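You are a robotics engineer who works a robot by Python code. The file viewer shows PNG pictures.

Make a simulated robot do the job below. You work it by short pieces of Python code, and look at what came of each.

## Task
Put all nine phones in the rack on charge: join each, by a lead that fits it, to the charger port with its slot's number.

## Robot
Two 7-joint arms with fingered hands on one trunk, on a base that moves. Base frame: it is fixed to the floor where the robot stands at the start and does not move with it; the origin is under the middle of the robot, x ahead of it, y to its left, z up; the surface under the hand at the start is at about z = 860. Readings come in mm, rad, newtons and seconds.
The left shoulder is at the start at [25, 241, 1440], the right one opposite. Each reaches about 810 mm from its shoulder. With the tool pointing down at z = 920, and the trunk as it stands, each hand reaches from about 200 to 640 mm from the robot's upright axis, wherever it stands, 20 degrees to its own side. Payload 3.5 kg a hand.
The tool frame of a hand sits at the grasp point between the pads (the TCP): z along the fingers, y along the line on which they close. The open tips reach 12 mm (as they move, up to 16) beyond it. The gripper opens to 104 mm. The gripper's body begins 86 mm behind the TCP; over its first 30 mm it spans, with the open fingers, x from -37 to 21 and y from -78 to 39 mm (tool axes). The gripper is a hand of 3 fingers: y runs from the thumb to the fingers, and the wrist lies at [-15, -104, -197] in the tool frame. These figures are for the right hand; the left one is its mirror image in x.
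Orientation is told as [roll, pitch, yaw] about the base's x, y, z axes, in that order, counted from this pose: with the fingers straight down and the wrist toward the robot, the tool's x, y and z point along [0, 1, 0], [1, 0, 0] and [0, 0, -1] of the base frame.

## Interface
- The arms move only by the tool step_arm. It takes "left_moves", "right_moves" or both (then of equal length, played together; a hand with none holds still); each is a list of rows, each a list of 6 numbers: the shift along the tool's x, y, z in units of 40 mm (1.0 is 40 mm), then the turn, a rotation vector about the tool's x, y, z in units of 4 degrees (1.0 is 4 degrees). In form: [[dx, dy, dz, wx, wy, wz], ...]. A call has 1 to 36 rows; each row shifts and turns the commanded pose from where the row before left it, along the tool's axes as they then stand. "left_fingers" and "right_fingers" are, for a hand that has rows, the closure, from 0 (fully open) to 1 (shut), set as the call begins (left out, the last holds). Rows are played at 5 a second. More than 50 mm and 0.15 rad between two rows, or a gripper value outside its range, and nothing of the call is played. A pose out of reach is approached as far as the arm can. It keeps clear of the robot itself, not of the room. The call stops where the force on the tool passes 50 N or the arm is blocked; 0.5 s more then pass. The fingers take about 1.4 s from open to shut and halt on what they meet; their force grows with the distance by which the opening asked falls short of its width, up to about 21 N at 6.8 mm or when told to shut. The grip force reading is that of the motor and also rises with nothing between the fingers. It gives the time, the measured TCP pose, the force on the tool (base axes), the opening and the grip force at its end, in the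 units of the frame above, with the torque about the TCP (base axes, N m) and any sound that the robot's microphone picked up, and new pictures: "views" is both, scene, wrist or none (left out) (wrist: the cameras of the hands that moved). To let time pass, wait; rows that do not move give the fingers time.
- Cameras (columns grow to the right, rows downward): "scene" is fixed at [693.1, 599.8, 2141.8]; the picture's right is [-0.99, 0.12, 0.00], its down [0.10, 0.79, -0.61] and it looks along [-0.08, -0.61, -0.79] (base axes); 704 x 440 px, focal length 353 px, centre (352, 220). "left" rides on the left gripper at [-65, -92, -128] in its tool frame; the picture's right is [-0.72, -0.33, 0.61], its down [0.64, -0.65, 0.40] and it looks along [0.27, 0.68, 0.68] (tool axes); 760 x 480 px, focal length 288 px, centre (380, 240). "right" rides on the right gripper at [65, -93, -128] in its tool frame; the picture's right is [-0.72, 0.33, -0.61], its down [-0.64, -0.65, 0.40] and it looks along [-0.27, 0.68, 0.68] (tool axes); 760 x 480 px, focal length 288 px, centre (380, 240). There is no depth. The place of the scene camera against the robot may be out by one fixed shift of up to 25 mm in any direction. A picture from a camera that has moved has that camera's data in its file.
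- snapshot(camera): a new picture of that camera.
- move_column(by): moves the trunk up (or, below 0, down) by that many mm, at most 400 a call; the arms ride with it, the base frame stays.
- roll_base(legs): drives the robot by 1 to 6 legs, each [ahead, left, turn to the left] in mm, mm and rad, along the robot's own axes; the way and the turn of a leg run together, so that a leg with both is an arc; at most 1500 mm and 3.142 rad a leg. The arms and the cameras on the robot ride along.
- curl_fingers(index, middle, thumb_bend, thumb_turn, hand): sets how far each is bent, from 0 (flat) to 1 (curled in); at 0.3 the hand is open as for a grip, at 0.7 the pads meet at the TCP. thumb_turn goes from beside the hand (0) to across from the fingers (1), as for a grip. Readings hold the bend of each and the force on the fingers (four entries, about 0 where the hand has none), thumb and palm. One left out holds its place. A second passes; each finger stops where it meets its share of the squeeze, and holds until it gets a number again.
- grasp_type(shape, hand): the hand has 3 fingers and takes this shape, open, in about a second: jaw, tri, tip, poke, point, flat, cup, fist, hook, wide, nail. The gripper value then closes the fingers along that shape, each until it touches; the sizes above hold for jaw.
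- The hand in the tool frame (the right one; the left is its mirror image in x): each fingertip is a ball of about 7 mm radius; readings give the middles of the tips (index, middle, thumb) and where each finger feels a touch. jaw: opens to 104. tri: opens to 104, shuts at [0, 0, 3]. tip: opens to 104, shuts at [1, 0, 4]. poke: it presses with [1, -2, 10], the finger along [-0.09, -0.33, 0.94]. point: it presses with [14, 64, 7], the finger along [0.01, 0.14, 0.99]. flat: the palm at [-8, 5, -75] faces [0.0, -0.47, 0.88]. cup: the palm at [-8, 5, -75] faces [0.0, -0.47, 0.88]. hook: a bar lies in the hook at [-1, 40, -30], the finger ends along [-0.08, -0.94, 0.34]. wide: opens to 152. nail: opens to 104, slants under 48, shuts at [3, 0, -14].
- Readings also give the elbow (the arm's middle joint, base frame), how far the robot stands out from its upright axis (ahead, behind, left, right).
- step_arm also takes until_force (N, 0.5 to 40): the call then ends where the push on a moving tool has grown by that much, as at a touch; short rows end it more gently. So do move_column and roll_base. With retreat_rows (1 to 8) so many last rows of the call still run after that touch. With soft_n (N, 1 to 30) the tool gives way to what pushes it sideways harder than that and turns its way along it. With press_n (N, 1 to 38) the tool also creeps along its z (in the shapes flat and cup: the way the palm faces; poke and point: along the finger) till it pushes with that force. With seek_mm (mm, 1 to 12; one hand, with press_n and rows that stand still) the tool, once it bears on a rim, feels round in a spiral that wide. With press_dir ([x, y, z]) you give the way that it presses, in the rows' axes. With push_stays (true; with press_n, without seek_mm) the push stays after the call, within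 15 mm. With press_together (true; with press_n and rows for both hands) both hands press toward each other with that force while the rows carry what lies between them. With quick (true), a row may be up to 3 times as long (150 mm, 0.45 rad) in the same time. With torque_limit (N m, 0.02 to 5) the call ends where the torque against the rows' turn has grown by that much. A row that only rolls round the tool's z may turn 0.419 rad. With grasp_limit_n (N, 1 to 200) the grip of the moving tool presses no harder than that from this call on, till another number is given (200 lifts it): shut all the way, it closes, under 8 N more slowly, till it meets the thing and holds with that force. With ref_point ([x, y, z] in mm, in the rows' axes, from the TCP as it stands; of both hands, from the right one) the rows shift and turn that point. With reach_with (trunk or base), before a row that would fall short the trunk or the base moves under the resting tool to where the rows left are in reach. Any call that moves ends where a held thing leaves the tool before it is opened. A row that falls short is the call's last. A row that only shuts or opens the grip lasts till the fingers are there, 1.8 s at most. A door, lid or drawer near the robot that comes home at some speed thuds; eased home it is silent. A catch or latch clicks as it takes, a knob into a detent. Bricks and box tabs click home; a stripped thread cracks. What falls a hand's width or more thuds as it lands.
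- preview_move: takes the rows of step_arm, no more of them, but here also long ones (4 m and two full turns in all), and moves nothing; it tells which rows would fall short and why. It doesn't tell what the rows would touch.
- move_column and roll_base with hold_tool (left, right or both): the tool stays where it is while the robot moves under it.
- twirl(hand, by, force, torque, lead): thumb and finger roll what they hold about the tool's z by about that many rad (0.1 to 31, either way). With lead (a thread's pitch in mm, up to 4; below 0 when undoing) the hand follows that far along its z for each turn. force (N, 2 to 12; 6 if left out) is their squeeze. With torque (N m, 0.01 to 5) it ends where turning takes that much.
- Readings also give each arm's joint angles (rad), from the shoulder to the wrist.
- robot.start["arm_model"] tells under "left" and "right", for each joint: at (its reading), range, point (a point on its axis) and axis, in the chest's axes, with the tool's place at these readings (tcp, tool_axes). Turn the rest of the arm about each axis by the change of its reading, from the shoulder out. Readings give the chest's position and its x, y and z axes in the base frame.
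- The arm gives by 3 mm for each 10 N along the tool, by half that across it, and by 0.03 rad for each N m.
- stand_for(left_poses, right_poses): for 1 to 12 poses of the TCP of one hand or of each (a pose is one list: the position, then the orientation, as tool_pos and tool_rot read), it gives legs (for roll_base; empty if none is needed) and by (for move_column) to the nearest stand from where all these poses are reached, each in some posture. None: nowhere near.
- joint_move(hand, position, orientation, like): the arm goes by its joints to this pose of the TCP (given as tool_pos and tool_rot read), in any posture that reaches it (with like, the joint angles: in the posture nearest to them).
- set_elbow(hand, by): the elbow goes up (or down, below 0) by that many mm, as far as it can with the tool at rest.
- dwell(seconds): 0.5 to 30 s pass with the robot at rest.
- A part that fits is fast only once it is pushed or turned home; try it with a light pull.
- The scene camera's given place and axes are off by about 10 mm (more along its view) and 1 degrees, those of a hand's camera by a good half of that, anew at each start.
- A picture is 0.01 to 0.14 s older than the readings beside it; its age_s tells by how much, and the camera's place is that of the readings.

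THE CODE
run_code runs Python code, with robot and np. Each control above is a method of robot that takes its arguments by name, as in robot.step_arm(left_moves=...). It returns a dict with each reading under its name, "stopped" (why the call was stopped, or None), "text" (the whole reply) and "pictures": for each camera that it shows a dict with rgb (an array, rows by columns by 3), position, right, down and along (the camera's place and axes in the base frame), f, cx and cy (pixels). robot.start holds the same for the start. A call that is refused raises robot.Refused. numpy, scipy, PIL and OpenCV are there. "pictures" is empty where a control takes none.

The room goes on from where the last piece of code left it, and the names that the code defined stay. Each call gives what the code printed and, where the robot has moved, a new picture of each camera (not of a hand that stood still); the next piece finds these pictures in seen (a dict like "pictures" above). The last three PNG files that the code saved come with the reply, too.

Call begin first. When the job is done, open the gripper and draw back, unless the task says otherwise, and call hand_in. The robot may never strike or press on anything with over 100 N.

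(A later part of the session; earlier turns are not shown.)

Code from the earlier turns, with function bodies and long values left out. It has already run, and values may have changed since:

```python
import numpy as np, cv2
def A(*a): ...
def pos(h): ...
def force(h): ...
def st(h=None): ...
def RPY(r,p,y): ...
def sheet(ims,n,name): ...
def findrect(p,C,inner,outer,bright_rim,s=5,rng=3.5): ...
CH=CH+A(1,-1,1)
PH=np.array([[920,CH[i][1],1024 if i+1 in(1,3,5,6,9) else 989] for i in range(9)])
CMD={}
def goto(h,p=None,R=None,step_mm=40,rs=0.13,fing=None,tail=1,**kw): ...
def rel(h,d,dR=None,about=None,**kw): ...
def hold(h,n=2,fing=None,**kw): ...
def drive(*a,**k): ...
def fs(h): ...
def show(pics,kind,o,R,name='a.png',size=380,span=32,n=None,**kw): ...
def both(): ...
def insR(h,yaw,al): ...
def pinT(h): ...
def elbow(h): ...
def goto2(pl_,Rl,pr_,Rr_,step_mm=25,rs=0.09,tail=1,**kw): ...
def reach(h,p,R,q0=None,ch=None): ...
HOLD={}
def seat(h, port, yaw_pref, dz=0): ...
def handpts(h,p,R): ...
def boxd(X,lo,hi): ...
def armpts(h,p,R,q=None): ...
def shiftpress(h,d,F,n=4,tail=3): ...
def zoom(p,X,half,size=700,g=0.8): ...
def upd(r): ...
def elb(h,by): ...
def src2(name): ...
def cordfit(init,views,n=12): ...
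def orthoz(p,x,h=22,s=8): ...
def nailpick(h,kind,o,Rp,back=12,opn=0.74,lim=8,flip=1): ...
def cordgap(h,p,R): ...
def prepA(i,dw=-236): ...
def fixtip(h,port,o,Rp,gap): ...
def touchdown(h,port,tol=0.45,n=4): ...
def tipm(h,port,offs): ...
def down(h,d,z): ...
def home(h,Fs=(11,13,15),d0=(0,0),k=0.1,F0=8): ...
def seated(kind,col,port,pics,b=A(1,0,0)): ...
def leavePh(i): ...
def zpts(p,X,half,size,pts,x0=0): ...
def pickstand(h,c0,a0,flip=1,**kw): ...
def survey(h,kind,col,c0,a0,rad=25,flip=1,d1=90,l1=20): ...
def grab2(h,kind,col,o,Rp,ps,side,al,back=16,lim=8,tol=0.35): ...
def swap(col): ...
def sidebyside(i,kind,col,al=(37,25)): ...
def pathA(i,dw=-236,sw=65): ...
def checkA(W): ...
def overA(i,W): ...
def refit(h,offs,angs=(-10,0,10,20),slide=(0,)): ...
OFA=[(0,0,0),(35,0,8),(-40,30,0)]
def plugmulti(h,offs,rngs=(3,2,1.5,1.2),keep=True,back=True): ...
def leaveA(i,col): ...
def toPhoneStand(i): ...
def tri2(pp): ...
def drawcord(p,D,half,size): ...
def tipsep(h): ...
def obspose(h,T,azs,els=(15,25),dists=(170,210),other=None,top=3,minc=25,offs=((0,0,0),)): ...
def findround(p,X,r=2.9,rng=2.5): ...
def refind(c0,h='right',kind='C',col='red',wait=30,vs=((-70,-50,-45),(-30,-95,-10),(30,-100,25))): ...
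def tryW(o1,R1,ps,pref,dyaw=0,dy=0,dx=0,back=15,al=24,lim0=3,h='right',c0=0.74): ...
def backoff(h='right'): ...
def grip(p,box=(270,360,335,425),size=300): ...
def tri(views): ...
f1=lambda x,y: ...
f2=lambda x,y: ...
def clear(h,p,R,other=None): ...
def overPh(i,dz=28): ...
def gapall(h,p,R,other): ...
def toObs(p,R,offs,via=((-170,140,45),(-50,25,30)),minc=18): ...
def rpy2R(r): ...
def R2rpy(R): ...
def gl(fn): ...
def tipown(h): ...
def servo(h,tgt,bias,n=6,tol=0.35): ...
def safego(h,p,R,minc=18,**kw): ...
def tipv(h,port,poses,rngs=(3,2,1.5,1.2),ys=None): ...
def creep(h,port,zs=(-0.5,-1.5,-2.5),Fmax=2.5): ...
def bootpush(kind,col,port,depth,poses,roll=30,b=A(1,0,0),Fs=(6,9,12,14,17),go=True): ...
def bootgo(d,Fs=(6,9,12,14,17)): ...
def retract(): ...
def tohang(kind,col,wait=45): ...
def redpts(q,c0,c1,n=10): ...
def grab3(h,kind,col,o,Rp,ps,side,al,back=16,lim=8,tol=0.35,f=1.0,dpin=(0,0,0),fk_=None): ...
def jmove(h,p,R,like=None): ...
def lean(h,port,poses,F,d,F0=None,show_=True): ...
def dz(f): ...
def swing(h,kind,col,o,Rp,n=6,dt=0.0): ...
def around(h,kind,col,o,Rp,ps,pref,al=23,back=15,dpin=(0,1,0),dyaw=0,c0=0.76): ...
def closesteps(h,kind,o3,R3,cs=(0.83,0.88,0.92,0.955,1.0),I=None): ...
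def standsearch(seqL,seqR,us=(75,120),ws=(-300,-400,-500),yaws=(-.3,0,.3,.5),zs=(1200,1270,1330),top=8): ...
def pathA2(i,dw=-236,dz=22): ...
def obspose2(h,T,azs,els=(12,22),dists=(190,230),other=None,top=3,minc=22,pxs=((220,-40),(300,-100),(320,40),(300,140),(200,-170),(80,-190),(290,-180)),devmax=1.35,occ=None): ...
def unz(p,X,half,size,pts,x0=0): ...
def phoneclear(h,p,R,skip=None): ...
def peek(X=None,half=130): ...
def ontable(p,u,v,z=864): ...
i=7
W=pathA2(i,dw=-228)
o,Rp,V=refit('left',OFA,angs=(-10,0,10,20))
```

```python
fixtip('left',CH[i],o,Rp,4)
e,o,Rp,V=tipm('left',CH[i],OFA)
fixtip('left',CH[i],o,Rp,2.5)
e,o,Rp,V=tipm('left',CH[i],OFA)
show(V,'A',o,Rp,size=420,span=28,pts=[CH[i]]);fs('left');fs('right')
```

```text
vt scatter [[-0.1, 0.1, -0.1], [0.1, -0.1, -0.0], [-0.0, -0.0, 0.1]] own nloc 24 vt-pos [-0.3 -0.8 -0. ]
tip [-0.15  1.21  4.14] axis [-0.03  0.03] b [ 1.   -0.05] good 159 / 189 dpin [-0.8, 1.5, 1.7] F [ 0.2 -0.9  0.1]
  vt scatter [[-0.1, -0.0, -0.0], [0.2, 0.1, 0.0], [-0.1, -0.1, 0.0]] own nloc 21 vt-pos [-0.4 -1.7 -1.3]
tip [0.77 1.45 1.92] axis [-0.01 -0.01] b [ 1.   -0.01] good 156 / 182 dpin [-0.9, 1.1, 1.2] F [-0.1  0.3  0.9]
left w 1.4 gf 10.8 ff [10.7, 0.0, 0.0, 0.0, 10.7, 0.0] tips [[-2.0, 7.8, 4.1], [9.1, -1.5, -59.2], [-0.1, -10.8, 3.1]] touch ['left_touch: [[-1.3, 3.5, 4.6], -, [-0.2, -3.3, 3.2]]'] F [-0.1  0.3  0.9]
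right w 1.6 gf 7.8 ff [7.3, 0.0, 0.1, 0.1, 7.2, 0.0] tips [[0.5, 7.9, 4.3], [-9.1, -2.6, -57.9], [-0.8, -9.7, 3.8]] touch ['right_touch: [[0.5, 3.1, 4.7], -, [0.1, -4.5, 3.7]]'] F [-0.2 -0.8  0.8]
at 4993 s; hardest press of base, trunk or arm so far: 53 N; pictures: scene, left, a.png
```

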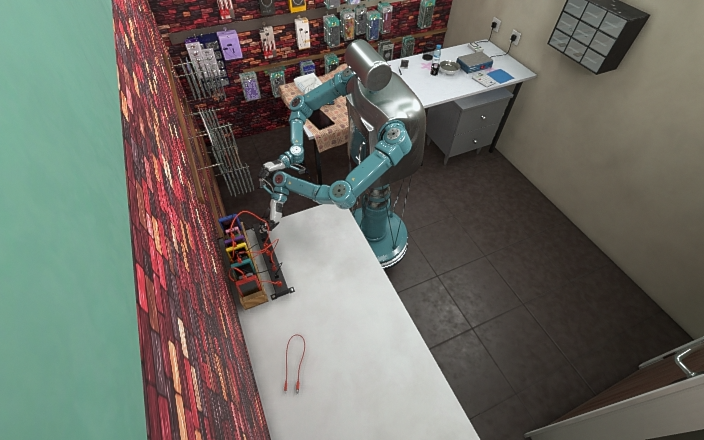

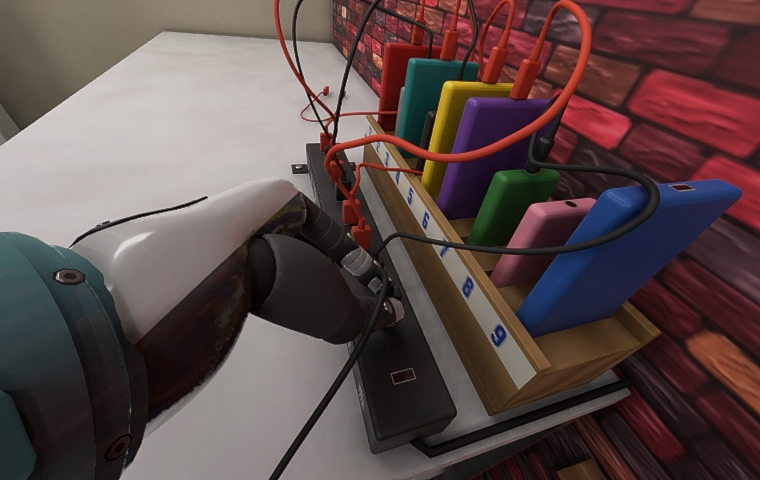

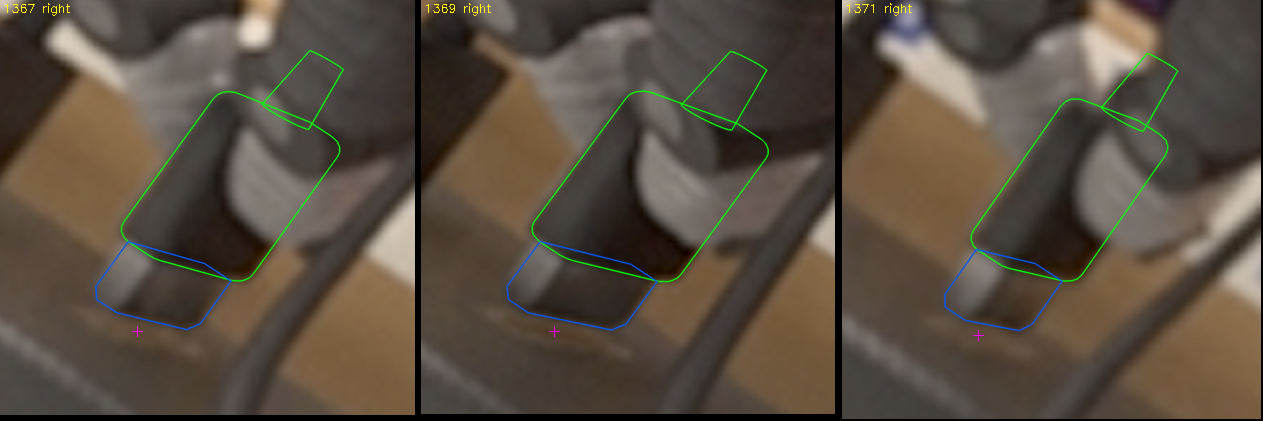

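```python
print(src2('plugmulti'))
a,b=both()
print('port9 own',findrect(a,CH[8],(12.6,5.2),(14.6,7.2),True)); print('CH9',CH[8],'nloc',a['nloc'],b['nloc'])
t,_=tipown('left');print('tipown',t-CH[i])
sheet([zpts(a,CH[8],30,480,[CH[8]]) if False else zoom(a,CH[8],30,480),zoom(a,CH[i]+A(0,0,10),40,480)],2,'a.png');print(HOLD['left'])
```

```text
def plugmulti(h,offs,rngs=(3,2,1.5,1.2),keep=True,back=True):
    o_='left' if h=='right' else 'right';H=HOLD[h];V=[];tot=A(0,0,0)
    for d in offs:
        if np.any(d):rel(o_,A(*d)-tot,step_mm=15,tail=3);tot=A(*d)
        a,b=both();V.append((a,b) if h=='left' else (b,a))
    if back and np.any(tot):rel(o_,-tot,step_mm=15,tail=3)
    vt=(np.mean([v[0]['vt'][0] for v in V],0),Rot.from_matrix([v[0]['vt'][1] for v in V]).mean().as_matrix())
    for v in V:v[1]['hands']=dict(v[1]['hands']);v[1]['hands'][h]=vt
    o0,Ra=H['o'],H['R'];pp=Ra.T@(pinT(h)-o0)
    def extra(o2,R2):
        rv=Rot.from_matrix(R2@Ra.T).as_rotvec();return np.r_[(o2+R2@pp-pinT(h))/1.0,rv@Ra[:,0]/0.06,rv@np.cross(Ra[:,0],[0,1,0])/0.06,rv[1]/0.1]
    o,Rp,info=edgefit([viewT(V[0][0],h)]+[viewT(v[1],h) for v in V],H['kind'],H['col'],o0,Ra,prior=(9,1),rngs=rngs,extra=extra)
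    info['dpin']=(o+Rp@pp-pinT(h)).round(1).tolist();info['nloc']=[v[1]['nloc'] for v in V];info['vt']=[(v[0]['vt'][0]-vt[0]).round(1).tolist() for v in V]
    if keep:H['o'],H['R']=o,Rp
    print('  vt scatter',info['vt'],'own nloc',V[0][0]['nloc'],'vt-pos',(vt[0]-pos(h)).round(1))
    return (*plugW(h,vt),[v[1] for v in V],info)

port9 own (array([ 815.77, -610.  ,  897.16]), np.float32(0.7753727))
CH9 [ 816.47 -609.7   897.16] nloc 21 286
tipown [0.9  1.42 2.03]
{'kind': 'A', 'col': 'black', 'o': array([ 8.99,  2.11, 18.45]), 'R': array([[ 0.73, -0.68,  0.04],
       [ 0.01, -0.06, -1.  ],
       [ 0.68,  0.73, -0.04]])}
at 4993 s; hardest press of base, trunk or arm so far: 53 N; pictures: a.png
```

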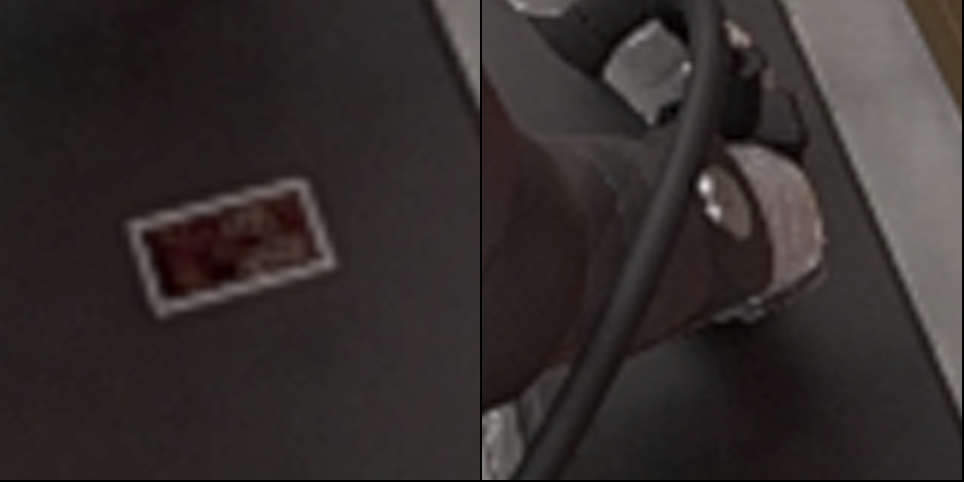

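```python
rel('left',(-0.7,-1.3,0.3),tail=3)
e,o,Rp,V=tipm('left',CH[i],OFA)
down('left',(-e[0],-e[1]),e[2])
e,o,Rp,V=tipm('left',CH[i],OFA);show(V,'A',o,Rp,size=420,span=28,pts=[CH[i]]);fs('left')
```

```text
vt scatter [[-0.0, 0.0, -0.0], [-0.0, -0.1, 0.0], [0.1, 0.1, -0.0]] own nloc 17 vt-pos [-1.1 -0.8 -0.7]
tip [0.72 1.19 1.73] axis [-0.03 -0.01] b [ 1.   -0.03] good 136 / 178 dpin [-0.1, 0.6, 0.4] F [-0.2  0.5  0.8]
  vt scatter [[0.1, 0.0, 0.1], [-0.0, -0.1, -0.0], [-0.0, 0.1, -0.1]] own nloc 19 vt-pos [ 0.3 -0.3 -0.4]
tip [-0.68 -0.72 -1.28] axis [0.01 0.02] b [ 1.   -0.01] good 106 / 116 dpin [0.4, -1.2, -1.4] F [0.8 0.7 1.8]
left w 1.4 gf 11.1 ff [11.5, 0.0, 0.0, 0.1, 11.1, 0.1] tips [[-1.9, 7.9, 4.5], [9.1, -1.5, -59.2], [-0.1, -10.8, 3.1]] touch ['left_touch: [[-2.2, 2.2, 3.6], -, [-0.3, -5.2, 2.9]]'] F [0.8 0.7 1.8]
at 5007 s; hardest press of base, trunk or arm so far: 53 N; pictures: scene, left, a.png
```

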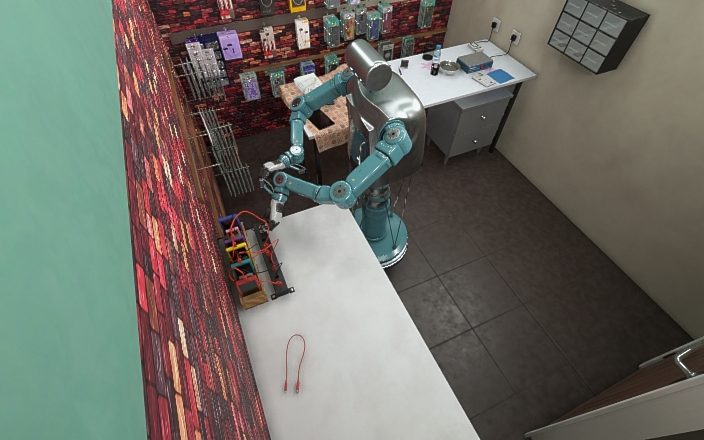

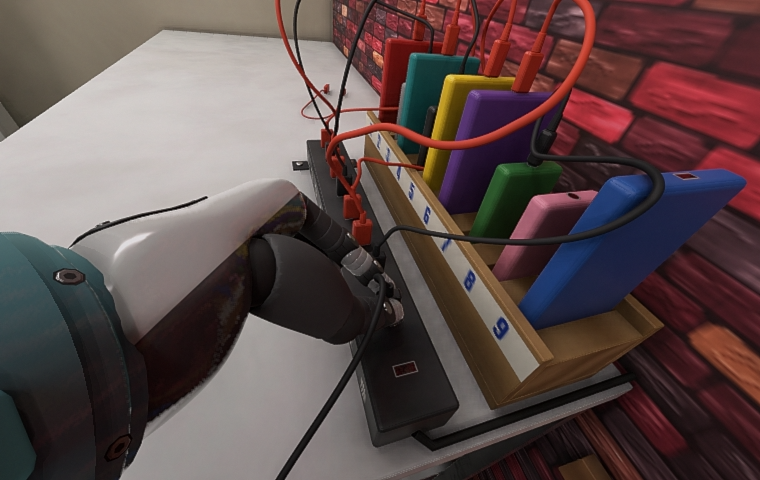

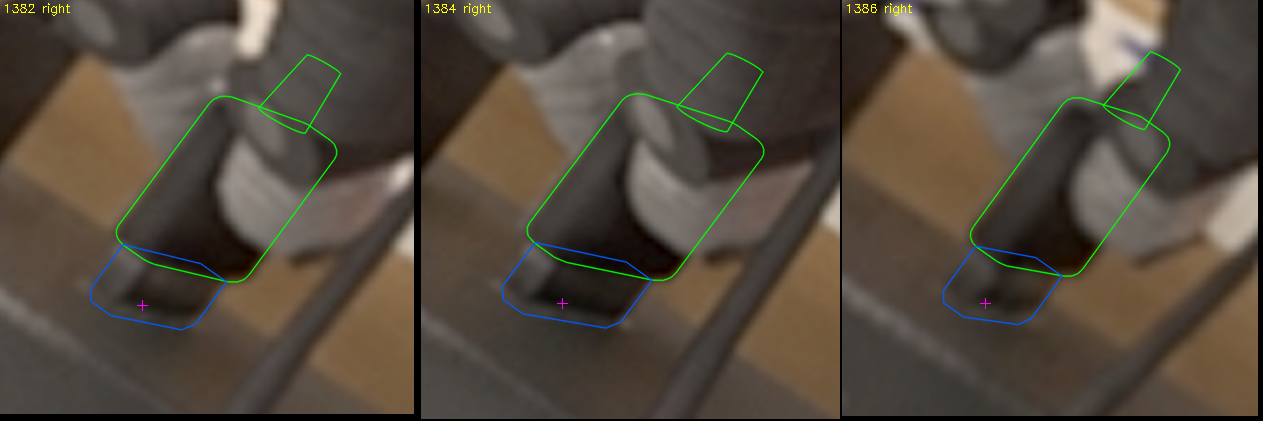

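```python
r=home('left',Fs=(5,7),F0=2.5,d0=(Rp[0,0]*18+0.2,Rp[1,0]*18+0.2))
e,o,Rp,V=tipm('left',CH[i],OFA[:2]);show(V,'A',o,Rp,size=420,span=28,pts=[CH[i]]);fs('left');print(r)
```

```text
push 5 F [-0.4  1.3  3.7] pos [ 809.8 -573.8  923.1] None
push 7 F [ 0.6 -0.1  6.8] pos [ 809.7 -574.3  921.5] None
  vt scatter [[0.1, -0.1, 0.2], [-0.1, 0.1, -0.2]] own nloc 18 vt-pos [ 0.1 -0.3 -0.3]
tip [-1.14 -1.58 -2.21] axis [0.04 0.02] b [1.   0.03] good 76 / 81 dpin [0.2, -1.3, -1.7] F [-0.1  0.5  5.7]
left w 1.4 gf 11.3 ff [12.8, 0.0, 0.0, 0.0, 11.8, 0.0] tips [[-2.9, 7.5, 3.5], [9.1, -1.5, -59.2], [-0.8, -9.0, 3.2]] touch ['left_touch: [[-1.9, 2.7, 4.4], -, [-0.8, -5.2, 2.9]]'] F [-0.1  0.5  5.7]
False
at 5012 s; hardest press of base, trunk or arm so far: 53 N; pictures: scene, a.png
```

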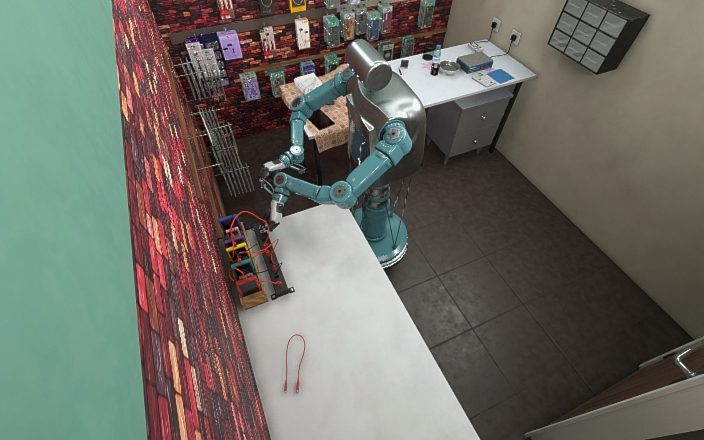

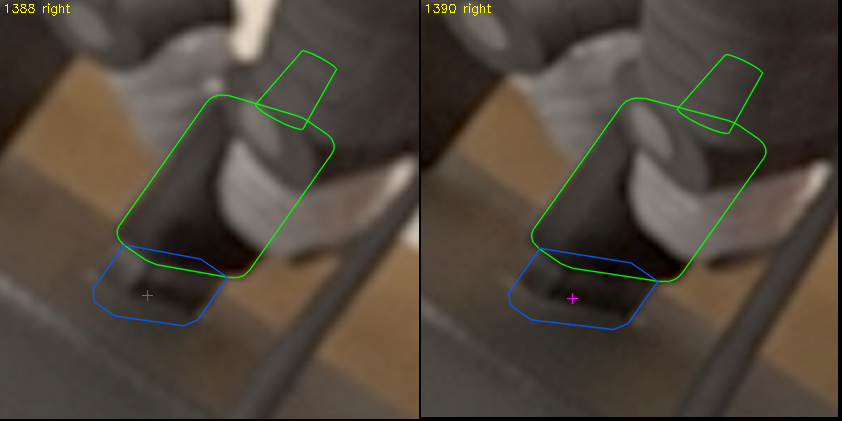

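```python
r=home('left',Fs=(10,12,14,16),F0=7,d0=(0.7,0.3))
e,o,Rp,V=tipm('left',CH[i],OFA);show(V,'A',o,Rp,size=420,span=28,pts=[CH[i]]);fs('left');print(r)
```

```text
push 10 F [-1.9 -0.8  8. ] pos [ 809.3 -572.   920.3] None
push 12 F [-2.5  0.6 10.6] pos [ 808.6 -572.9  917.8] None
push 14 F [-0.4  1.  11.9] pos [ 808.1 -572.2  915.4] None
SOUND ['heard: snap']
push 16 F [ 0.6  2.  14.4] pos [ 808.9 -572.3  912.3] None
  vt scatter [[-0.0, 0.0, -0.0], [-0.0, -0.1, 0.0], [0.0, 0.1, -0.0]] own nloc 11 vt-pos [-0.1 -0.4  0.2]
tip [ 0.17 -0.49 -8.15] axis [0.09 0.02] b [0.99 0.08] good 82 / 85 dpin [-1.9, -0.9, -1.0] F [2.1 1.2 9.7]
left w 2.7 gf 10.9 ff [13.8, 0.1, 0.0, 0.0, 11.7, 0.0] tips [[-2.9, 7.5, 3.5], [9.1, -1.5, -59.2], [-2.2, -9.5, 2.7]] touch ['left_touch: [[-2.1, 1.9, 4.0], -, [-3.5, -5.0, 2.9]]'] F [2.1 1.2 9.7]
True
at 5024 s; hardest press of base, trunk or arm so far: 53 N; pictures: scene, left, a.png
```

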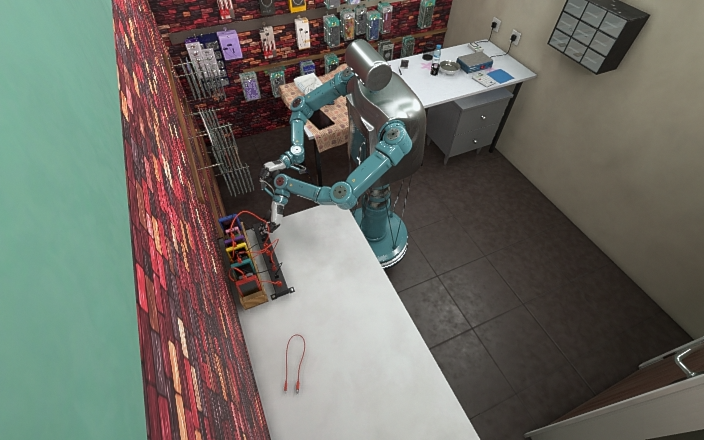

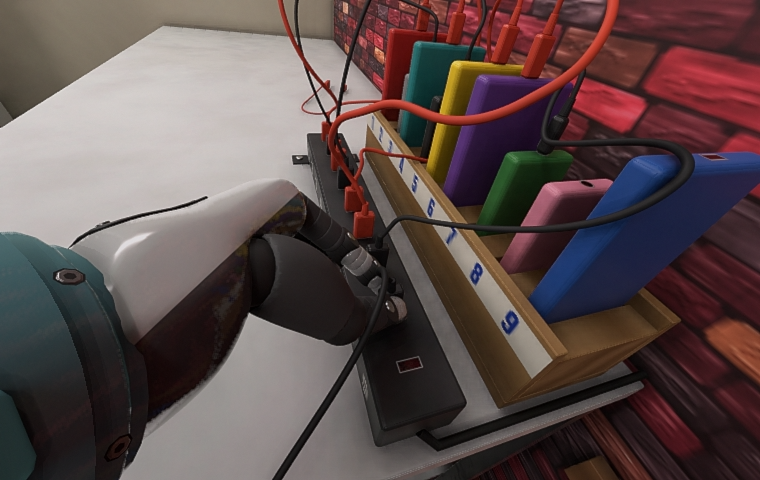

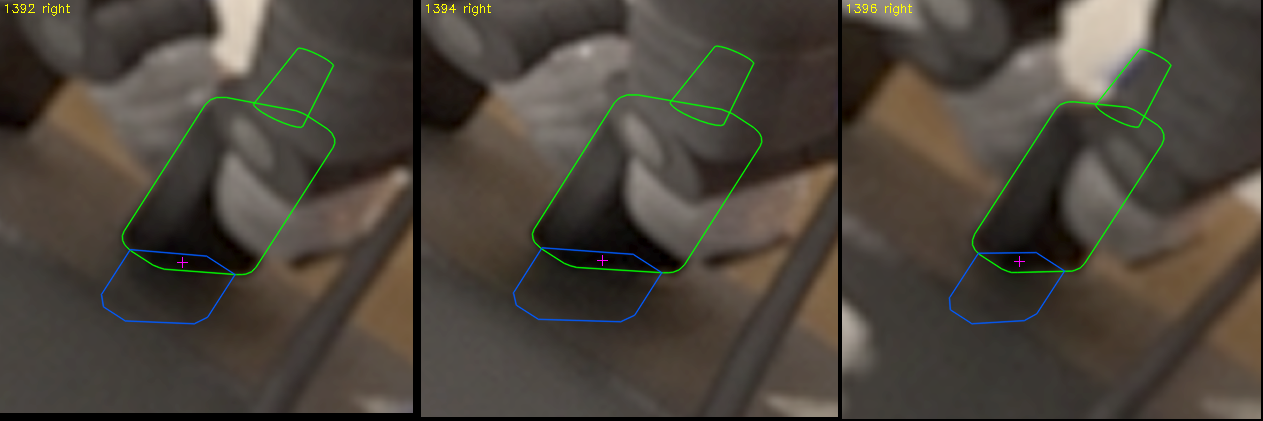

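```python
r=shiftpress('left',A(1.3,0.4,0),10,n=3,tail=3);print(force('left'),pos('left'))
leaveA(i,'black');print(elbow('left'));fs('right')
if elbow('left')[2]<1130:elb('left',100.)
```

```text
[-0.15  1.61 10.3 ] [ 809.34 -571.86  911.6 ]
pull [ 0.7  1.6 -2.5]
seated [0.2  0.06 0.31] [0.07 0.06] {'n': 128, 'med': 0.15, 'good': 122}
[ 427.75 -456.62 1024.1 ]
right w 3.8 gf 7.1 ff [7.9, 0.0, 0.0, 0.0, 7.9, 0.0] tips [[1.0, 9.1, 4.2], [-9.1, -2.6, -57.9], [-1.0, -9.9, 2.5]] touch ['right_touch: [[1.1, 4.0, 3.4], -, [-0.1, -4.5, 2.9]]'] F [-0.1  0.3 -1.1]
elbow left [ 460. -433. 1090.] [ 1.18  0.52 -1.42  1.69  0.22 -1.93  2.96]
at 5037 s; hardest press of base, trunk or arm so far: 53 N; pictures: scene, left, a.png
```

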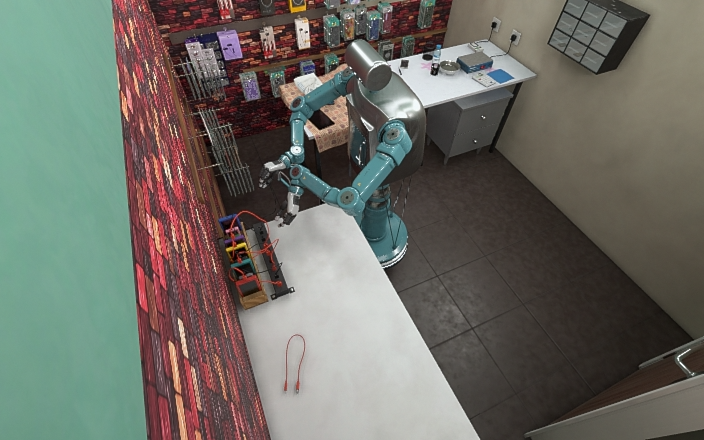

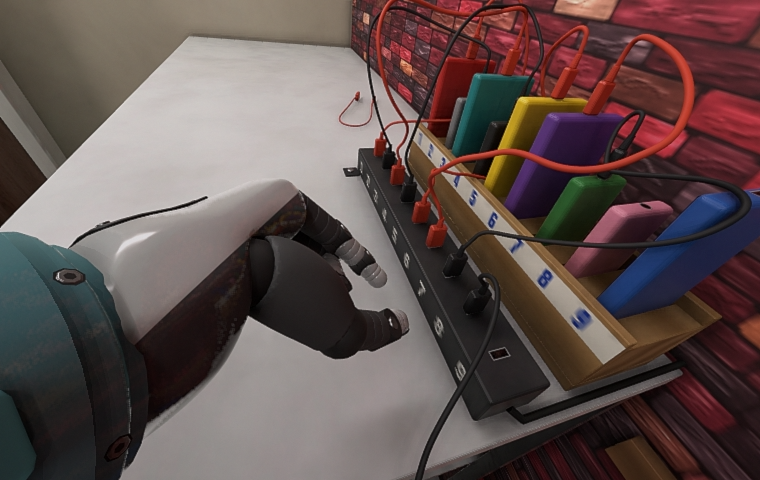

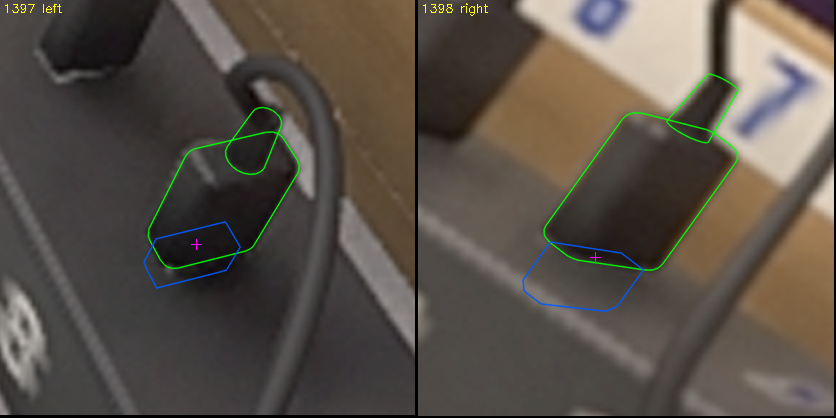

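```python
toPhoneStand(i);fs('right');print(tipsep('right'),elbow('left'),elbow('right'))
pS,RS=seat('right',PH[i],0,0);print(phoneclear('right',pS,RS))
for yw in(-20,-10,10):
    p_,R_=seat('right',PH[i],yw,0);print(yw,phoneclear('right',p_,R_),cordgap('right',p_,R_),reach('right',p_,R_)['mg'])
other=armpts('right',pS+A(0,0,10),RS)
P1=obspose2('left',PH[i],(178,186,194,202),other=other,top=4)
P2=obspose2('left',PH[i],(135,142,150,158),els=(15,22,30),other=other,top=5)
```

```text
goto off right [-2.55  3.92 -0.2 ] [-0. -0.  0.]
left p [ 535.13 -110.25 1060.9 ] rpy [-25.   -9.9  14.8] F [-0.  -0.1 -0.8] w 21.2 gf 0.1 q [ 1.47  1.68 -1.17  2.17  1.55 -0.76  0.71]
right p [ 743.19 -718.14 1040.9 ] rpy [24.   0.2  0.3] F [ 0.9  0.5 -0.7] w 4.8 gf 6.8 q [ 1.46  1.24 -1.11  1.97  1.26 -1.12  1.1 ]
base [ 155.   -544.44    0.21] chest [ 207.45 -533.39 1172.3 ] t 5055.0 stopped None
{'e': 0.0, 'mg': 0.84, 'j': 1, 'q': array([ 1.59,  0.44, -1.19,  0.89,  1.2 , -0.98,  0.77]), 'el': array([ 576., -808., 1140.]), 'wr': array([ 818., -674., 1178.])} [26.  0. -0.] {2: 218, 3: 174, 1: 237, 4: 144, 5: 115, 6: 8, 7: 0}
right w 4.8 gf 6.8 ff [7.2, 0.0, 0.1, 0.0, 7.1, 0.1] tips [[1.2, 9.1, 3.9], [-9.1, -2.6, -57.9], [-1.0, -9.8, 2.8]] touch ['right_touch: [[0.9, 4.3, 4.2], -, [1.1, -4.2, 3.0]]'] F [ 0.9  0.5 -0.7]
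19.05938089235849 [ 105.74    2.99 1181.8 ] [  452.32 -1010.76  1152.1 ]
{8: 4, 9: -3, 'wall': 24, 'rail': 55}
-20 {7: 19, 8: 4, 9: -5, 'wall': 35, 'rail': 56} {2: 211, 3: 149, 1: 230, 4: 128, 5: 108, 6: -7, 7: -2} 0.85
-10 {7: 22, 8: 4, 9: -4, 'wall': 30, 'rail': 55} {2: 215, 3: 161, 1: 235, 4: 140, 5: 113, 6: 0, 7: -1} 0.86
10 {7: 23, 8: 4, 9: -1, 'wall': 19, 'rail': 53} {2: 216, 3: 185, 1: 234, 4: 141, 5: 112, 6: 15, 7: 1} 0.66
obs az,el,D (186, 12, 230) px (300, 140) clear 51 los 18 [ 833. -482. 1090.] [-25. -75.  39.] 0.28 [ 462. -298. 1070.] [ 1.38 -0.12 -1.56  1.14 -0.76 -1.41  1.86]
obs az,el,D (186, 12, 190) px (300, 140) clear 26 los 18 [ 872. -478. 1082.] [-25. -75.  39.] 0.18 [ 463. -330. 1077.] [ 1.4  -0.22 -1.57  0.84 -0.77 -1.27  2.  ]
obs az,el,D (178, 12, 190) px (320, 40) clear 29 los 13 [ 880. -466. 1086.] [ 25. -69. -10.] 0.28 [ 470. -299. 1094.] [ 1.47 -0.12 -1.58  0.98 -0.62 -1.17  1.68]
obs az,el,D (178, 12, 190) px (300, -100) clear 28 los 13 [ 870. -457. 1092.] [ 54. -53. -24.] 0.2 [ 475. -321. 1130.] [ 1.61 -0.21 -1.7   0.95 -0.29 -1.3   1.27]
obs az,el,D (158, 15, 230) px (320, 40) clear 29 los 15 [ 884. -471. 1121.] [ 54. -60. -60.] 0.51 [ 457. -228. 1076.] [ 1.39  0.11 -1.27  1.19 -0.83 -0.52  1.46]
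obs az,el,D (158, 22, 230) px (320, 40) clear 33 los 13 [ 899. -476. 1129.] [ 46. -55. -52.] 0.46 [ 466. -241. 1098.] [ 1.46  0.06 -1.24  1.11 -0.48 -0.46  1.15]
obs az,el,D (158, 30, 230) px (320, 40) clear 32 los 10 [ 918. -482. 1134.] [ 39. -48. -47.] 0.39 [ 476. -262. 1139.] [ 1.6  -0.01 -1.33  0.93 -0.06 -0.42  0.93]
obs az,el,D (158, 30, 230) px (300, -100) clear 33 los 10 [ 914. -453. 1130.] [ 50. -35. -42.] 0.36 [ 478. -273. 1174.] [ 1.74 -0.05 -1.53  0.94  0.16 -0.71  0.74]
obs az,el,D (158, 22, 230) px (220, -40) clear 23 los 13 [ 905. -479. 1105.] [ 50. -37. -52.] 0.41 [ 476. -255. 1146.] [ 1.64  0.01 -1.47  1.02  0.03 -0.54  0.75]
at 5055 s; hardest press of base, trunk or arm so far: 53 N; pictures: scene, right, left
```

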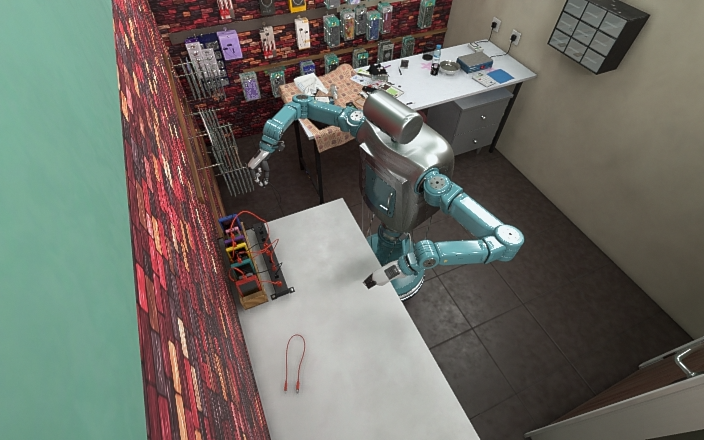

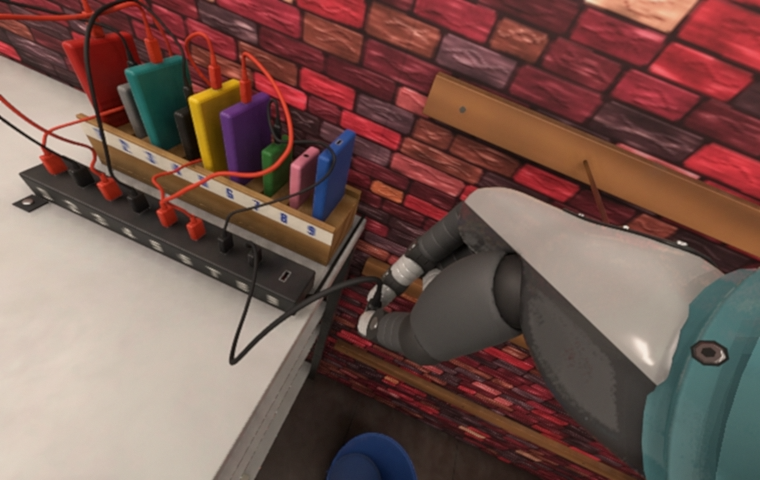

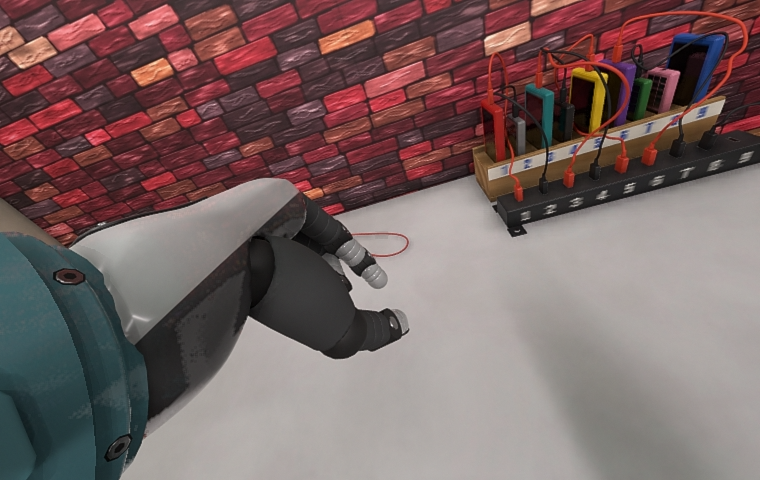

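```python
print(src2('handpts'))
for dz_ in(0,5,10):
    p_,R_=seat('right',PH[i],0,dz_);X,r=handpts('right',p_,R_);d_=boxd(X,(885.5,PH[8][1]-6,870),(957.5,PH[8][1]+6,PH[8][2]))-r;k=np.argsort(d_)[:3]
    print(dz_,[(round(d_[j],1),(R_.T@(X[j]-p_)).round().tolist(),r[j]) for j in k])
R_=RPY(30,0,0);p_=PH[i]+A(0,0,28.5)-R_@pinT('right');print(phoneclear('right',p_,R_))
print(HOLD['right'])
```

```text
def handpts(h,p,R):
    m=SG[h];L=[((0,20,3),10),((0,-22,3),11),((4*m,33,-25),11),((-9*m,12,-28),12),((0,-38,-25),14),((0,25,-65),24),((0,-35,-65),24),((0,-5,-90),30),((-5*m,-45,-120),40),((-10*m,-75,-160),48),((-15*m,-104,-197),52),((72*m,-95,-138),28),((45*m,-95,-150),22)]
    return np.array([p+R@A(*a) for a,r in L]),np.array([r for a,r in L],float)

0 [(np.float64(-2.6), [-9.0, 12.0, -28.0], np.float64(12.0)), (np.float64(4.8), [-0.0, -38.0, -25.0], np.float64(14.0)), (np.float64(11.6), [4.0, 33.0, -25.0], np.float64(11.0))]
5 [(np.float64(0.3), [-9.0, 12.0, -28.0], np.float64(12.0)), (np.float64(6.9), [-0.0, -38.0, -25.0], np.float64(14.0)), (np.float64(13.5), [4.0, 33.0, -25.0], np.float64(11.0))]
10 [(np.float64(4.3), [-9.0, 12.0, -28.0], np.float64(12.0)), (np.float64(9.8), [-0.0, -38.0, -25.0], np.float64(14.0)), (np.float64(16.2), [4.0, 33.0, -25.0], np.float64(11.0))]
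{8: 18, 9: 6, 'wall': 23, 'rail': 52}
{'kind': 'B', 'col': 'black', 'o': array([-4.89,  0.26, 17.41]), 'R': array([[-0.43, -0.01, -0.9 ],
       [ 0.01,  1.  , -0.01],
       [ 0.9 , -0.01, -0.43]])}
at 5055 s; hardest press of base, trunk or arm so far: 53 N; pictures: none, as the robot has not moved
```

```python
PO=[P1[2],P2[1]]
WP=[A(825,-700,1078),A(895,-665,1082),A(920,-618,1075)]
for k,p_ in enumerate(WP):
    print(round(clear('right',p_,RS)),phoneclear('right',p_,RS),reach('right',p_,RS)['e'])
    r=goto('right',p_,RS,step_mm=10,rs=0.05,tail=0 if k<2 else 2,**({'until_force':2.5} if k else {}))
    if r['stopped']:break
fs('right')
toObs(*PO[0],[(0,0,0)]);st()
```

```text
90 {'wall': 121, 'rail': 110} 0.0
41 {'wall': 51, 'rail': 42} 0.0
23 {'wall': 26, 'rail': 30} 0.0
right w 4.1 gf 7.8 ff [6.7, 0.0, 0.1, 0.0, 6.8, 0.1] tips [[1.1, 9.6, 3.2], [-9.1, -2.6, -57.9], [-1.0, -9.8, 2.8]] touch ['right_touch: [[0.7, 5.0, 4.4], -, [-0.3, -3.3, 2.4]]'] F [-0.9  0.5  0. ]
gaps [95, 18, 26] [29] [0.0]
left p [ 880.06 -464.65 1087.4 ] rpy [ 25.7 -69.2 -10.3] F [ 0.2  0.3 -0.2] w 21.2 gf 0.2 q [ 1.43 -0.13 -1.49  0.98 -0.69 -1.14  1.63]
right p [ 919.72 -617.24 1076.  ] rpy [25.7  0.6  0. ] F [-0.4  0.2 -0.2] w 4.1 gf 7.6 q [ 1.7   0.52 -1.13  0.89  1.27 -1.12  0.69]
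base [ 155.   -544.44    0.21] chest [ 206.8 -533.1 1171. ] t 5077.1 stopped None
at 5077 s; hardest press of base, trunk or arm so far: 53 N; pictures: scene, right, left
```

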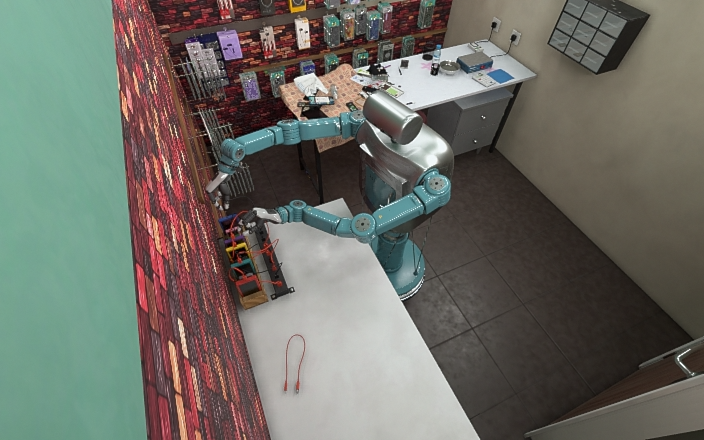

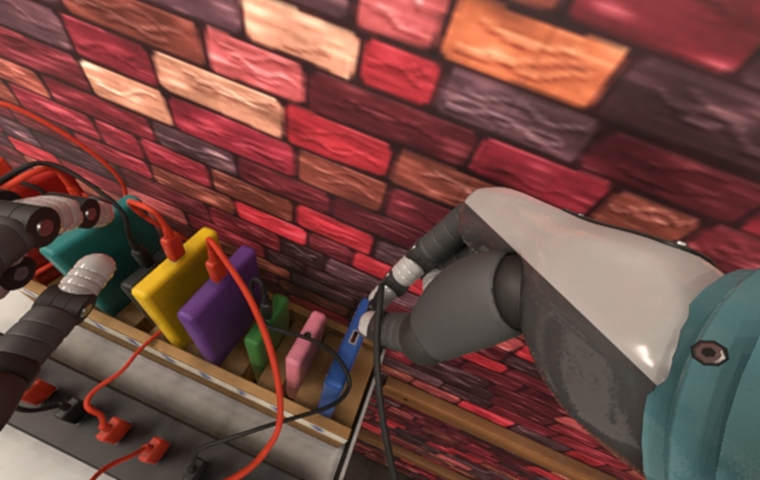

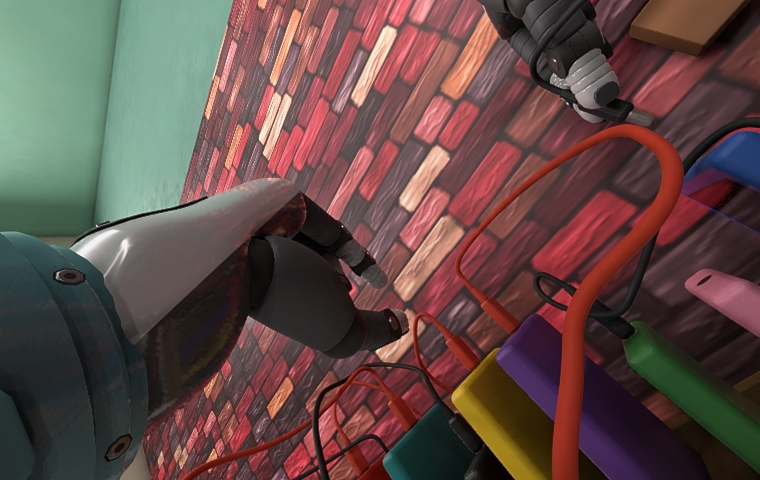

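```python
for d in((0,-14,62),(2,-2,48),(3,0,32)):
    r=goto('right',pS+A(*d),RS,step_mm=5,rs=0.03,tail=2,until_force=2)
    if r['stopped']:break
fs('right')
o,Rp,V=refit('right',[(0,0,0)],angs=(-10,0,10,20))
print([round(clear('left',p_,R_,armpts('right',*CMD['right']))) for p_,R_ in PO])
e,o,Rp,V=tipv('right',PH[i],PO)
print([findround(v,PH[i]) for v in V])
show(V,'B',o,Rp,size=560,span=55,pts=[PH[i]])
```

```text
right w 4.1 gf 6.8 ff [6.8, 0.0, 0.0, 0.1, 6.8, 0.0] tips [[1.1, 9.6, 3.2], [-9.1, -2.6, -57.9], [-1.0, -9.8, 2.8]] touch ['right_touch: [[0.6, 4.9, 4.6], -, [-0.6, -3.7, 2.8]]'] F [-0.  -0.4 -0.2]
right al 30.9 tilt_y -4.7 pinch in plug [-14.65  -0.56   1.66] {'n': 66, 'med': 0.17, 'good': 57} [(57, 10), (56, -10), (56, 0), (50, 20)]
[29, 35]
tip [ 1.78 -1.92 21.57] axis [-0.04 -0.09] b [0.99 0.12] good 123 / 148 dpin [-0.9  0.4  1.3] al 30.8 nloc [150, 240] F [-0.  -0.1  0.4]
[(array([ 921.92, -571.6 ,  987.87]), 56.6), (array([ 921.92, -571.9 ,  987.87]), 67.1)]
at 5084 s; hardest press of base, trunk or arm so far: 53 N; pictures: scene, right, left, a.png
```

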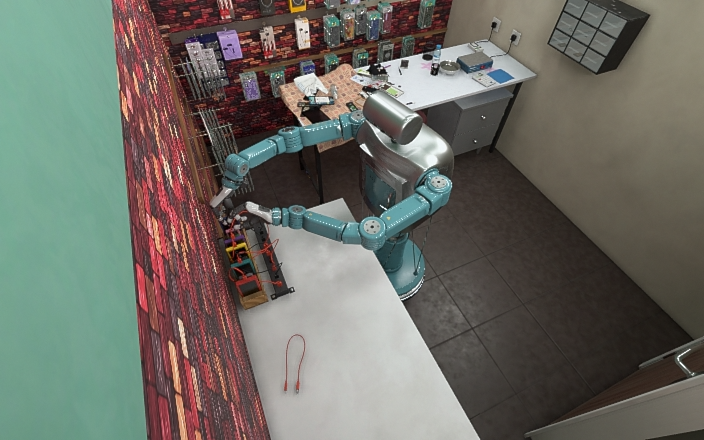

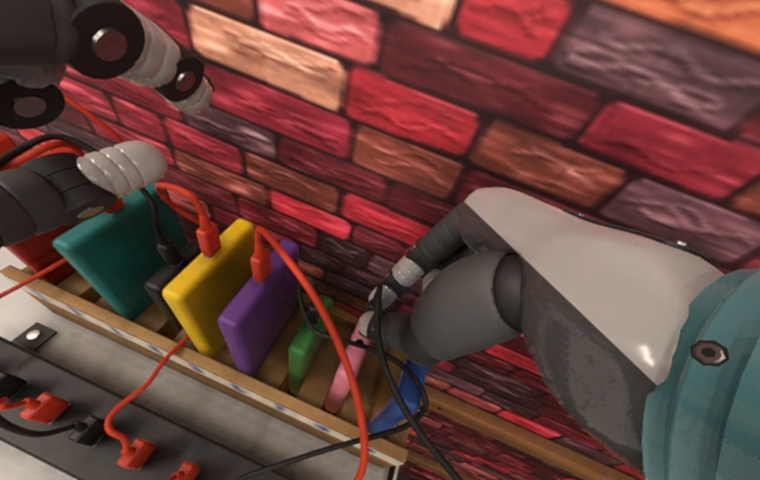

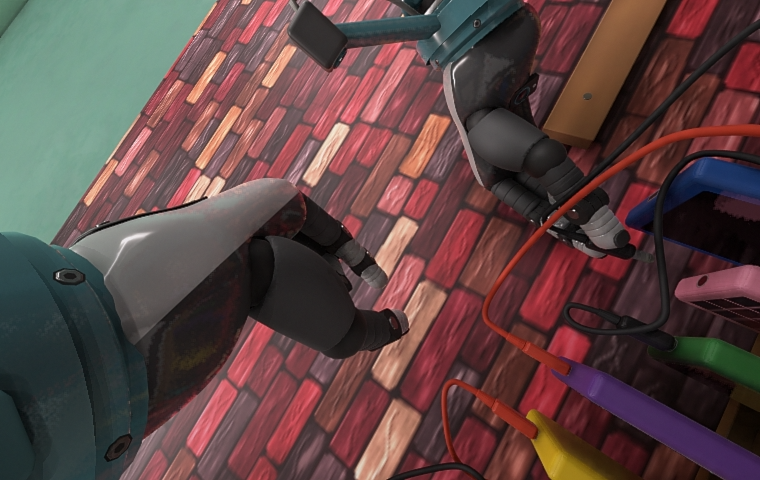

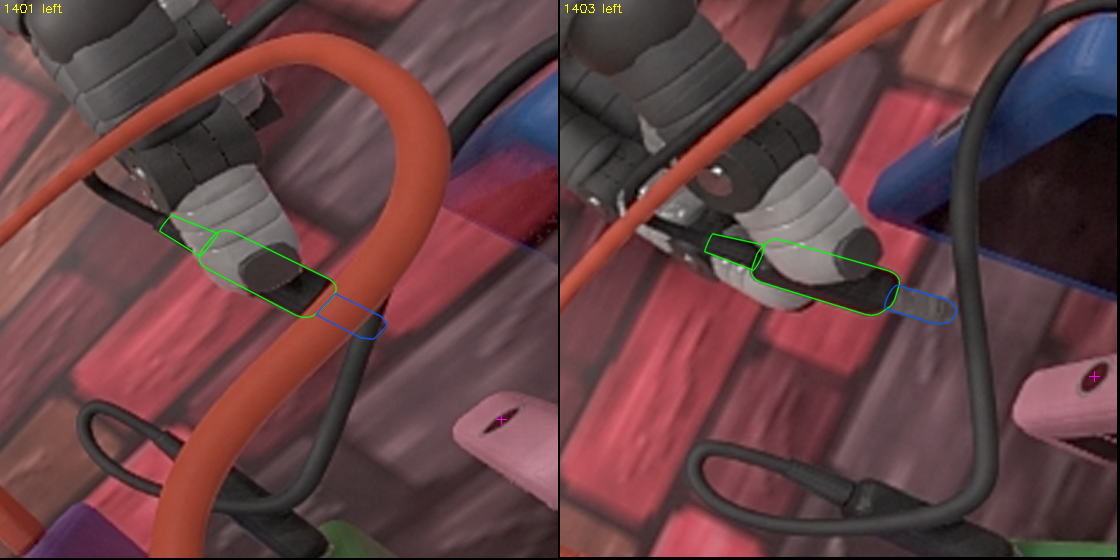

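```python
port=A(921.9,-571.8,987.9)
fixtip('right',port+A(4,0,0),o,Rp,12);print(force('right'),phoneclear('right',*CMD['right']))
o,Rp,V=refit('right',[(0,0,0)],angs=(-7,0,7));print(o+9.4*Rp[:,0]-port,Rp[:,0])
fixtip('right',port+A(4,0,0),o,Rp,4);print(force('right'));rel('right',(-4,0,0),step_mm=1.5,tail=3)
e,o,Rp,V=tipv('right',port,PO);print([findround(v,port) for v in V],phoneclear('right',*CMD['right']))
show(V,'B',o,Rp,size=560,span=36,pts=[port])
```

```text
[-0.47 -0.17 -0.1 ] {9: 14, 'wall': 22, 'rail': 50}
right al 30.3 tilt_y -2.9 pinch in plug [-16.06  -0.7    1.74] {'n': 110, 'med': 0.14, 'good': 104} [(104, 7), (102, -7), (102, 0)]
[ 4.    0.08 11.56] [-0.01  0.   -1.  ]
[0.55 0.46 0.  ]
tip [-0.34  0.33  4.16] axis [ 0.02 -0.01] b [0.98 0.17] good 138 / 206 dpin [ 0.  -0.5  0.2] al 31.1 nloc [265, 185] F [0.5 0.9 0.3]
[(array([ 922.1, -571.7,  987.9]), 45.6), (array([ 921.5, -571.5,  987.9]), 44.0)] {8: 18, 9: 7, 'wall': 28, 'rail': 53}
at 5090 s; hardest press of base, trunk or arm so far: 53 N; pictures: scene, right, left, a.png
```

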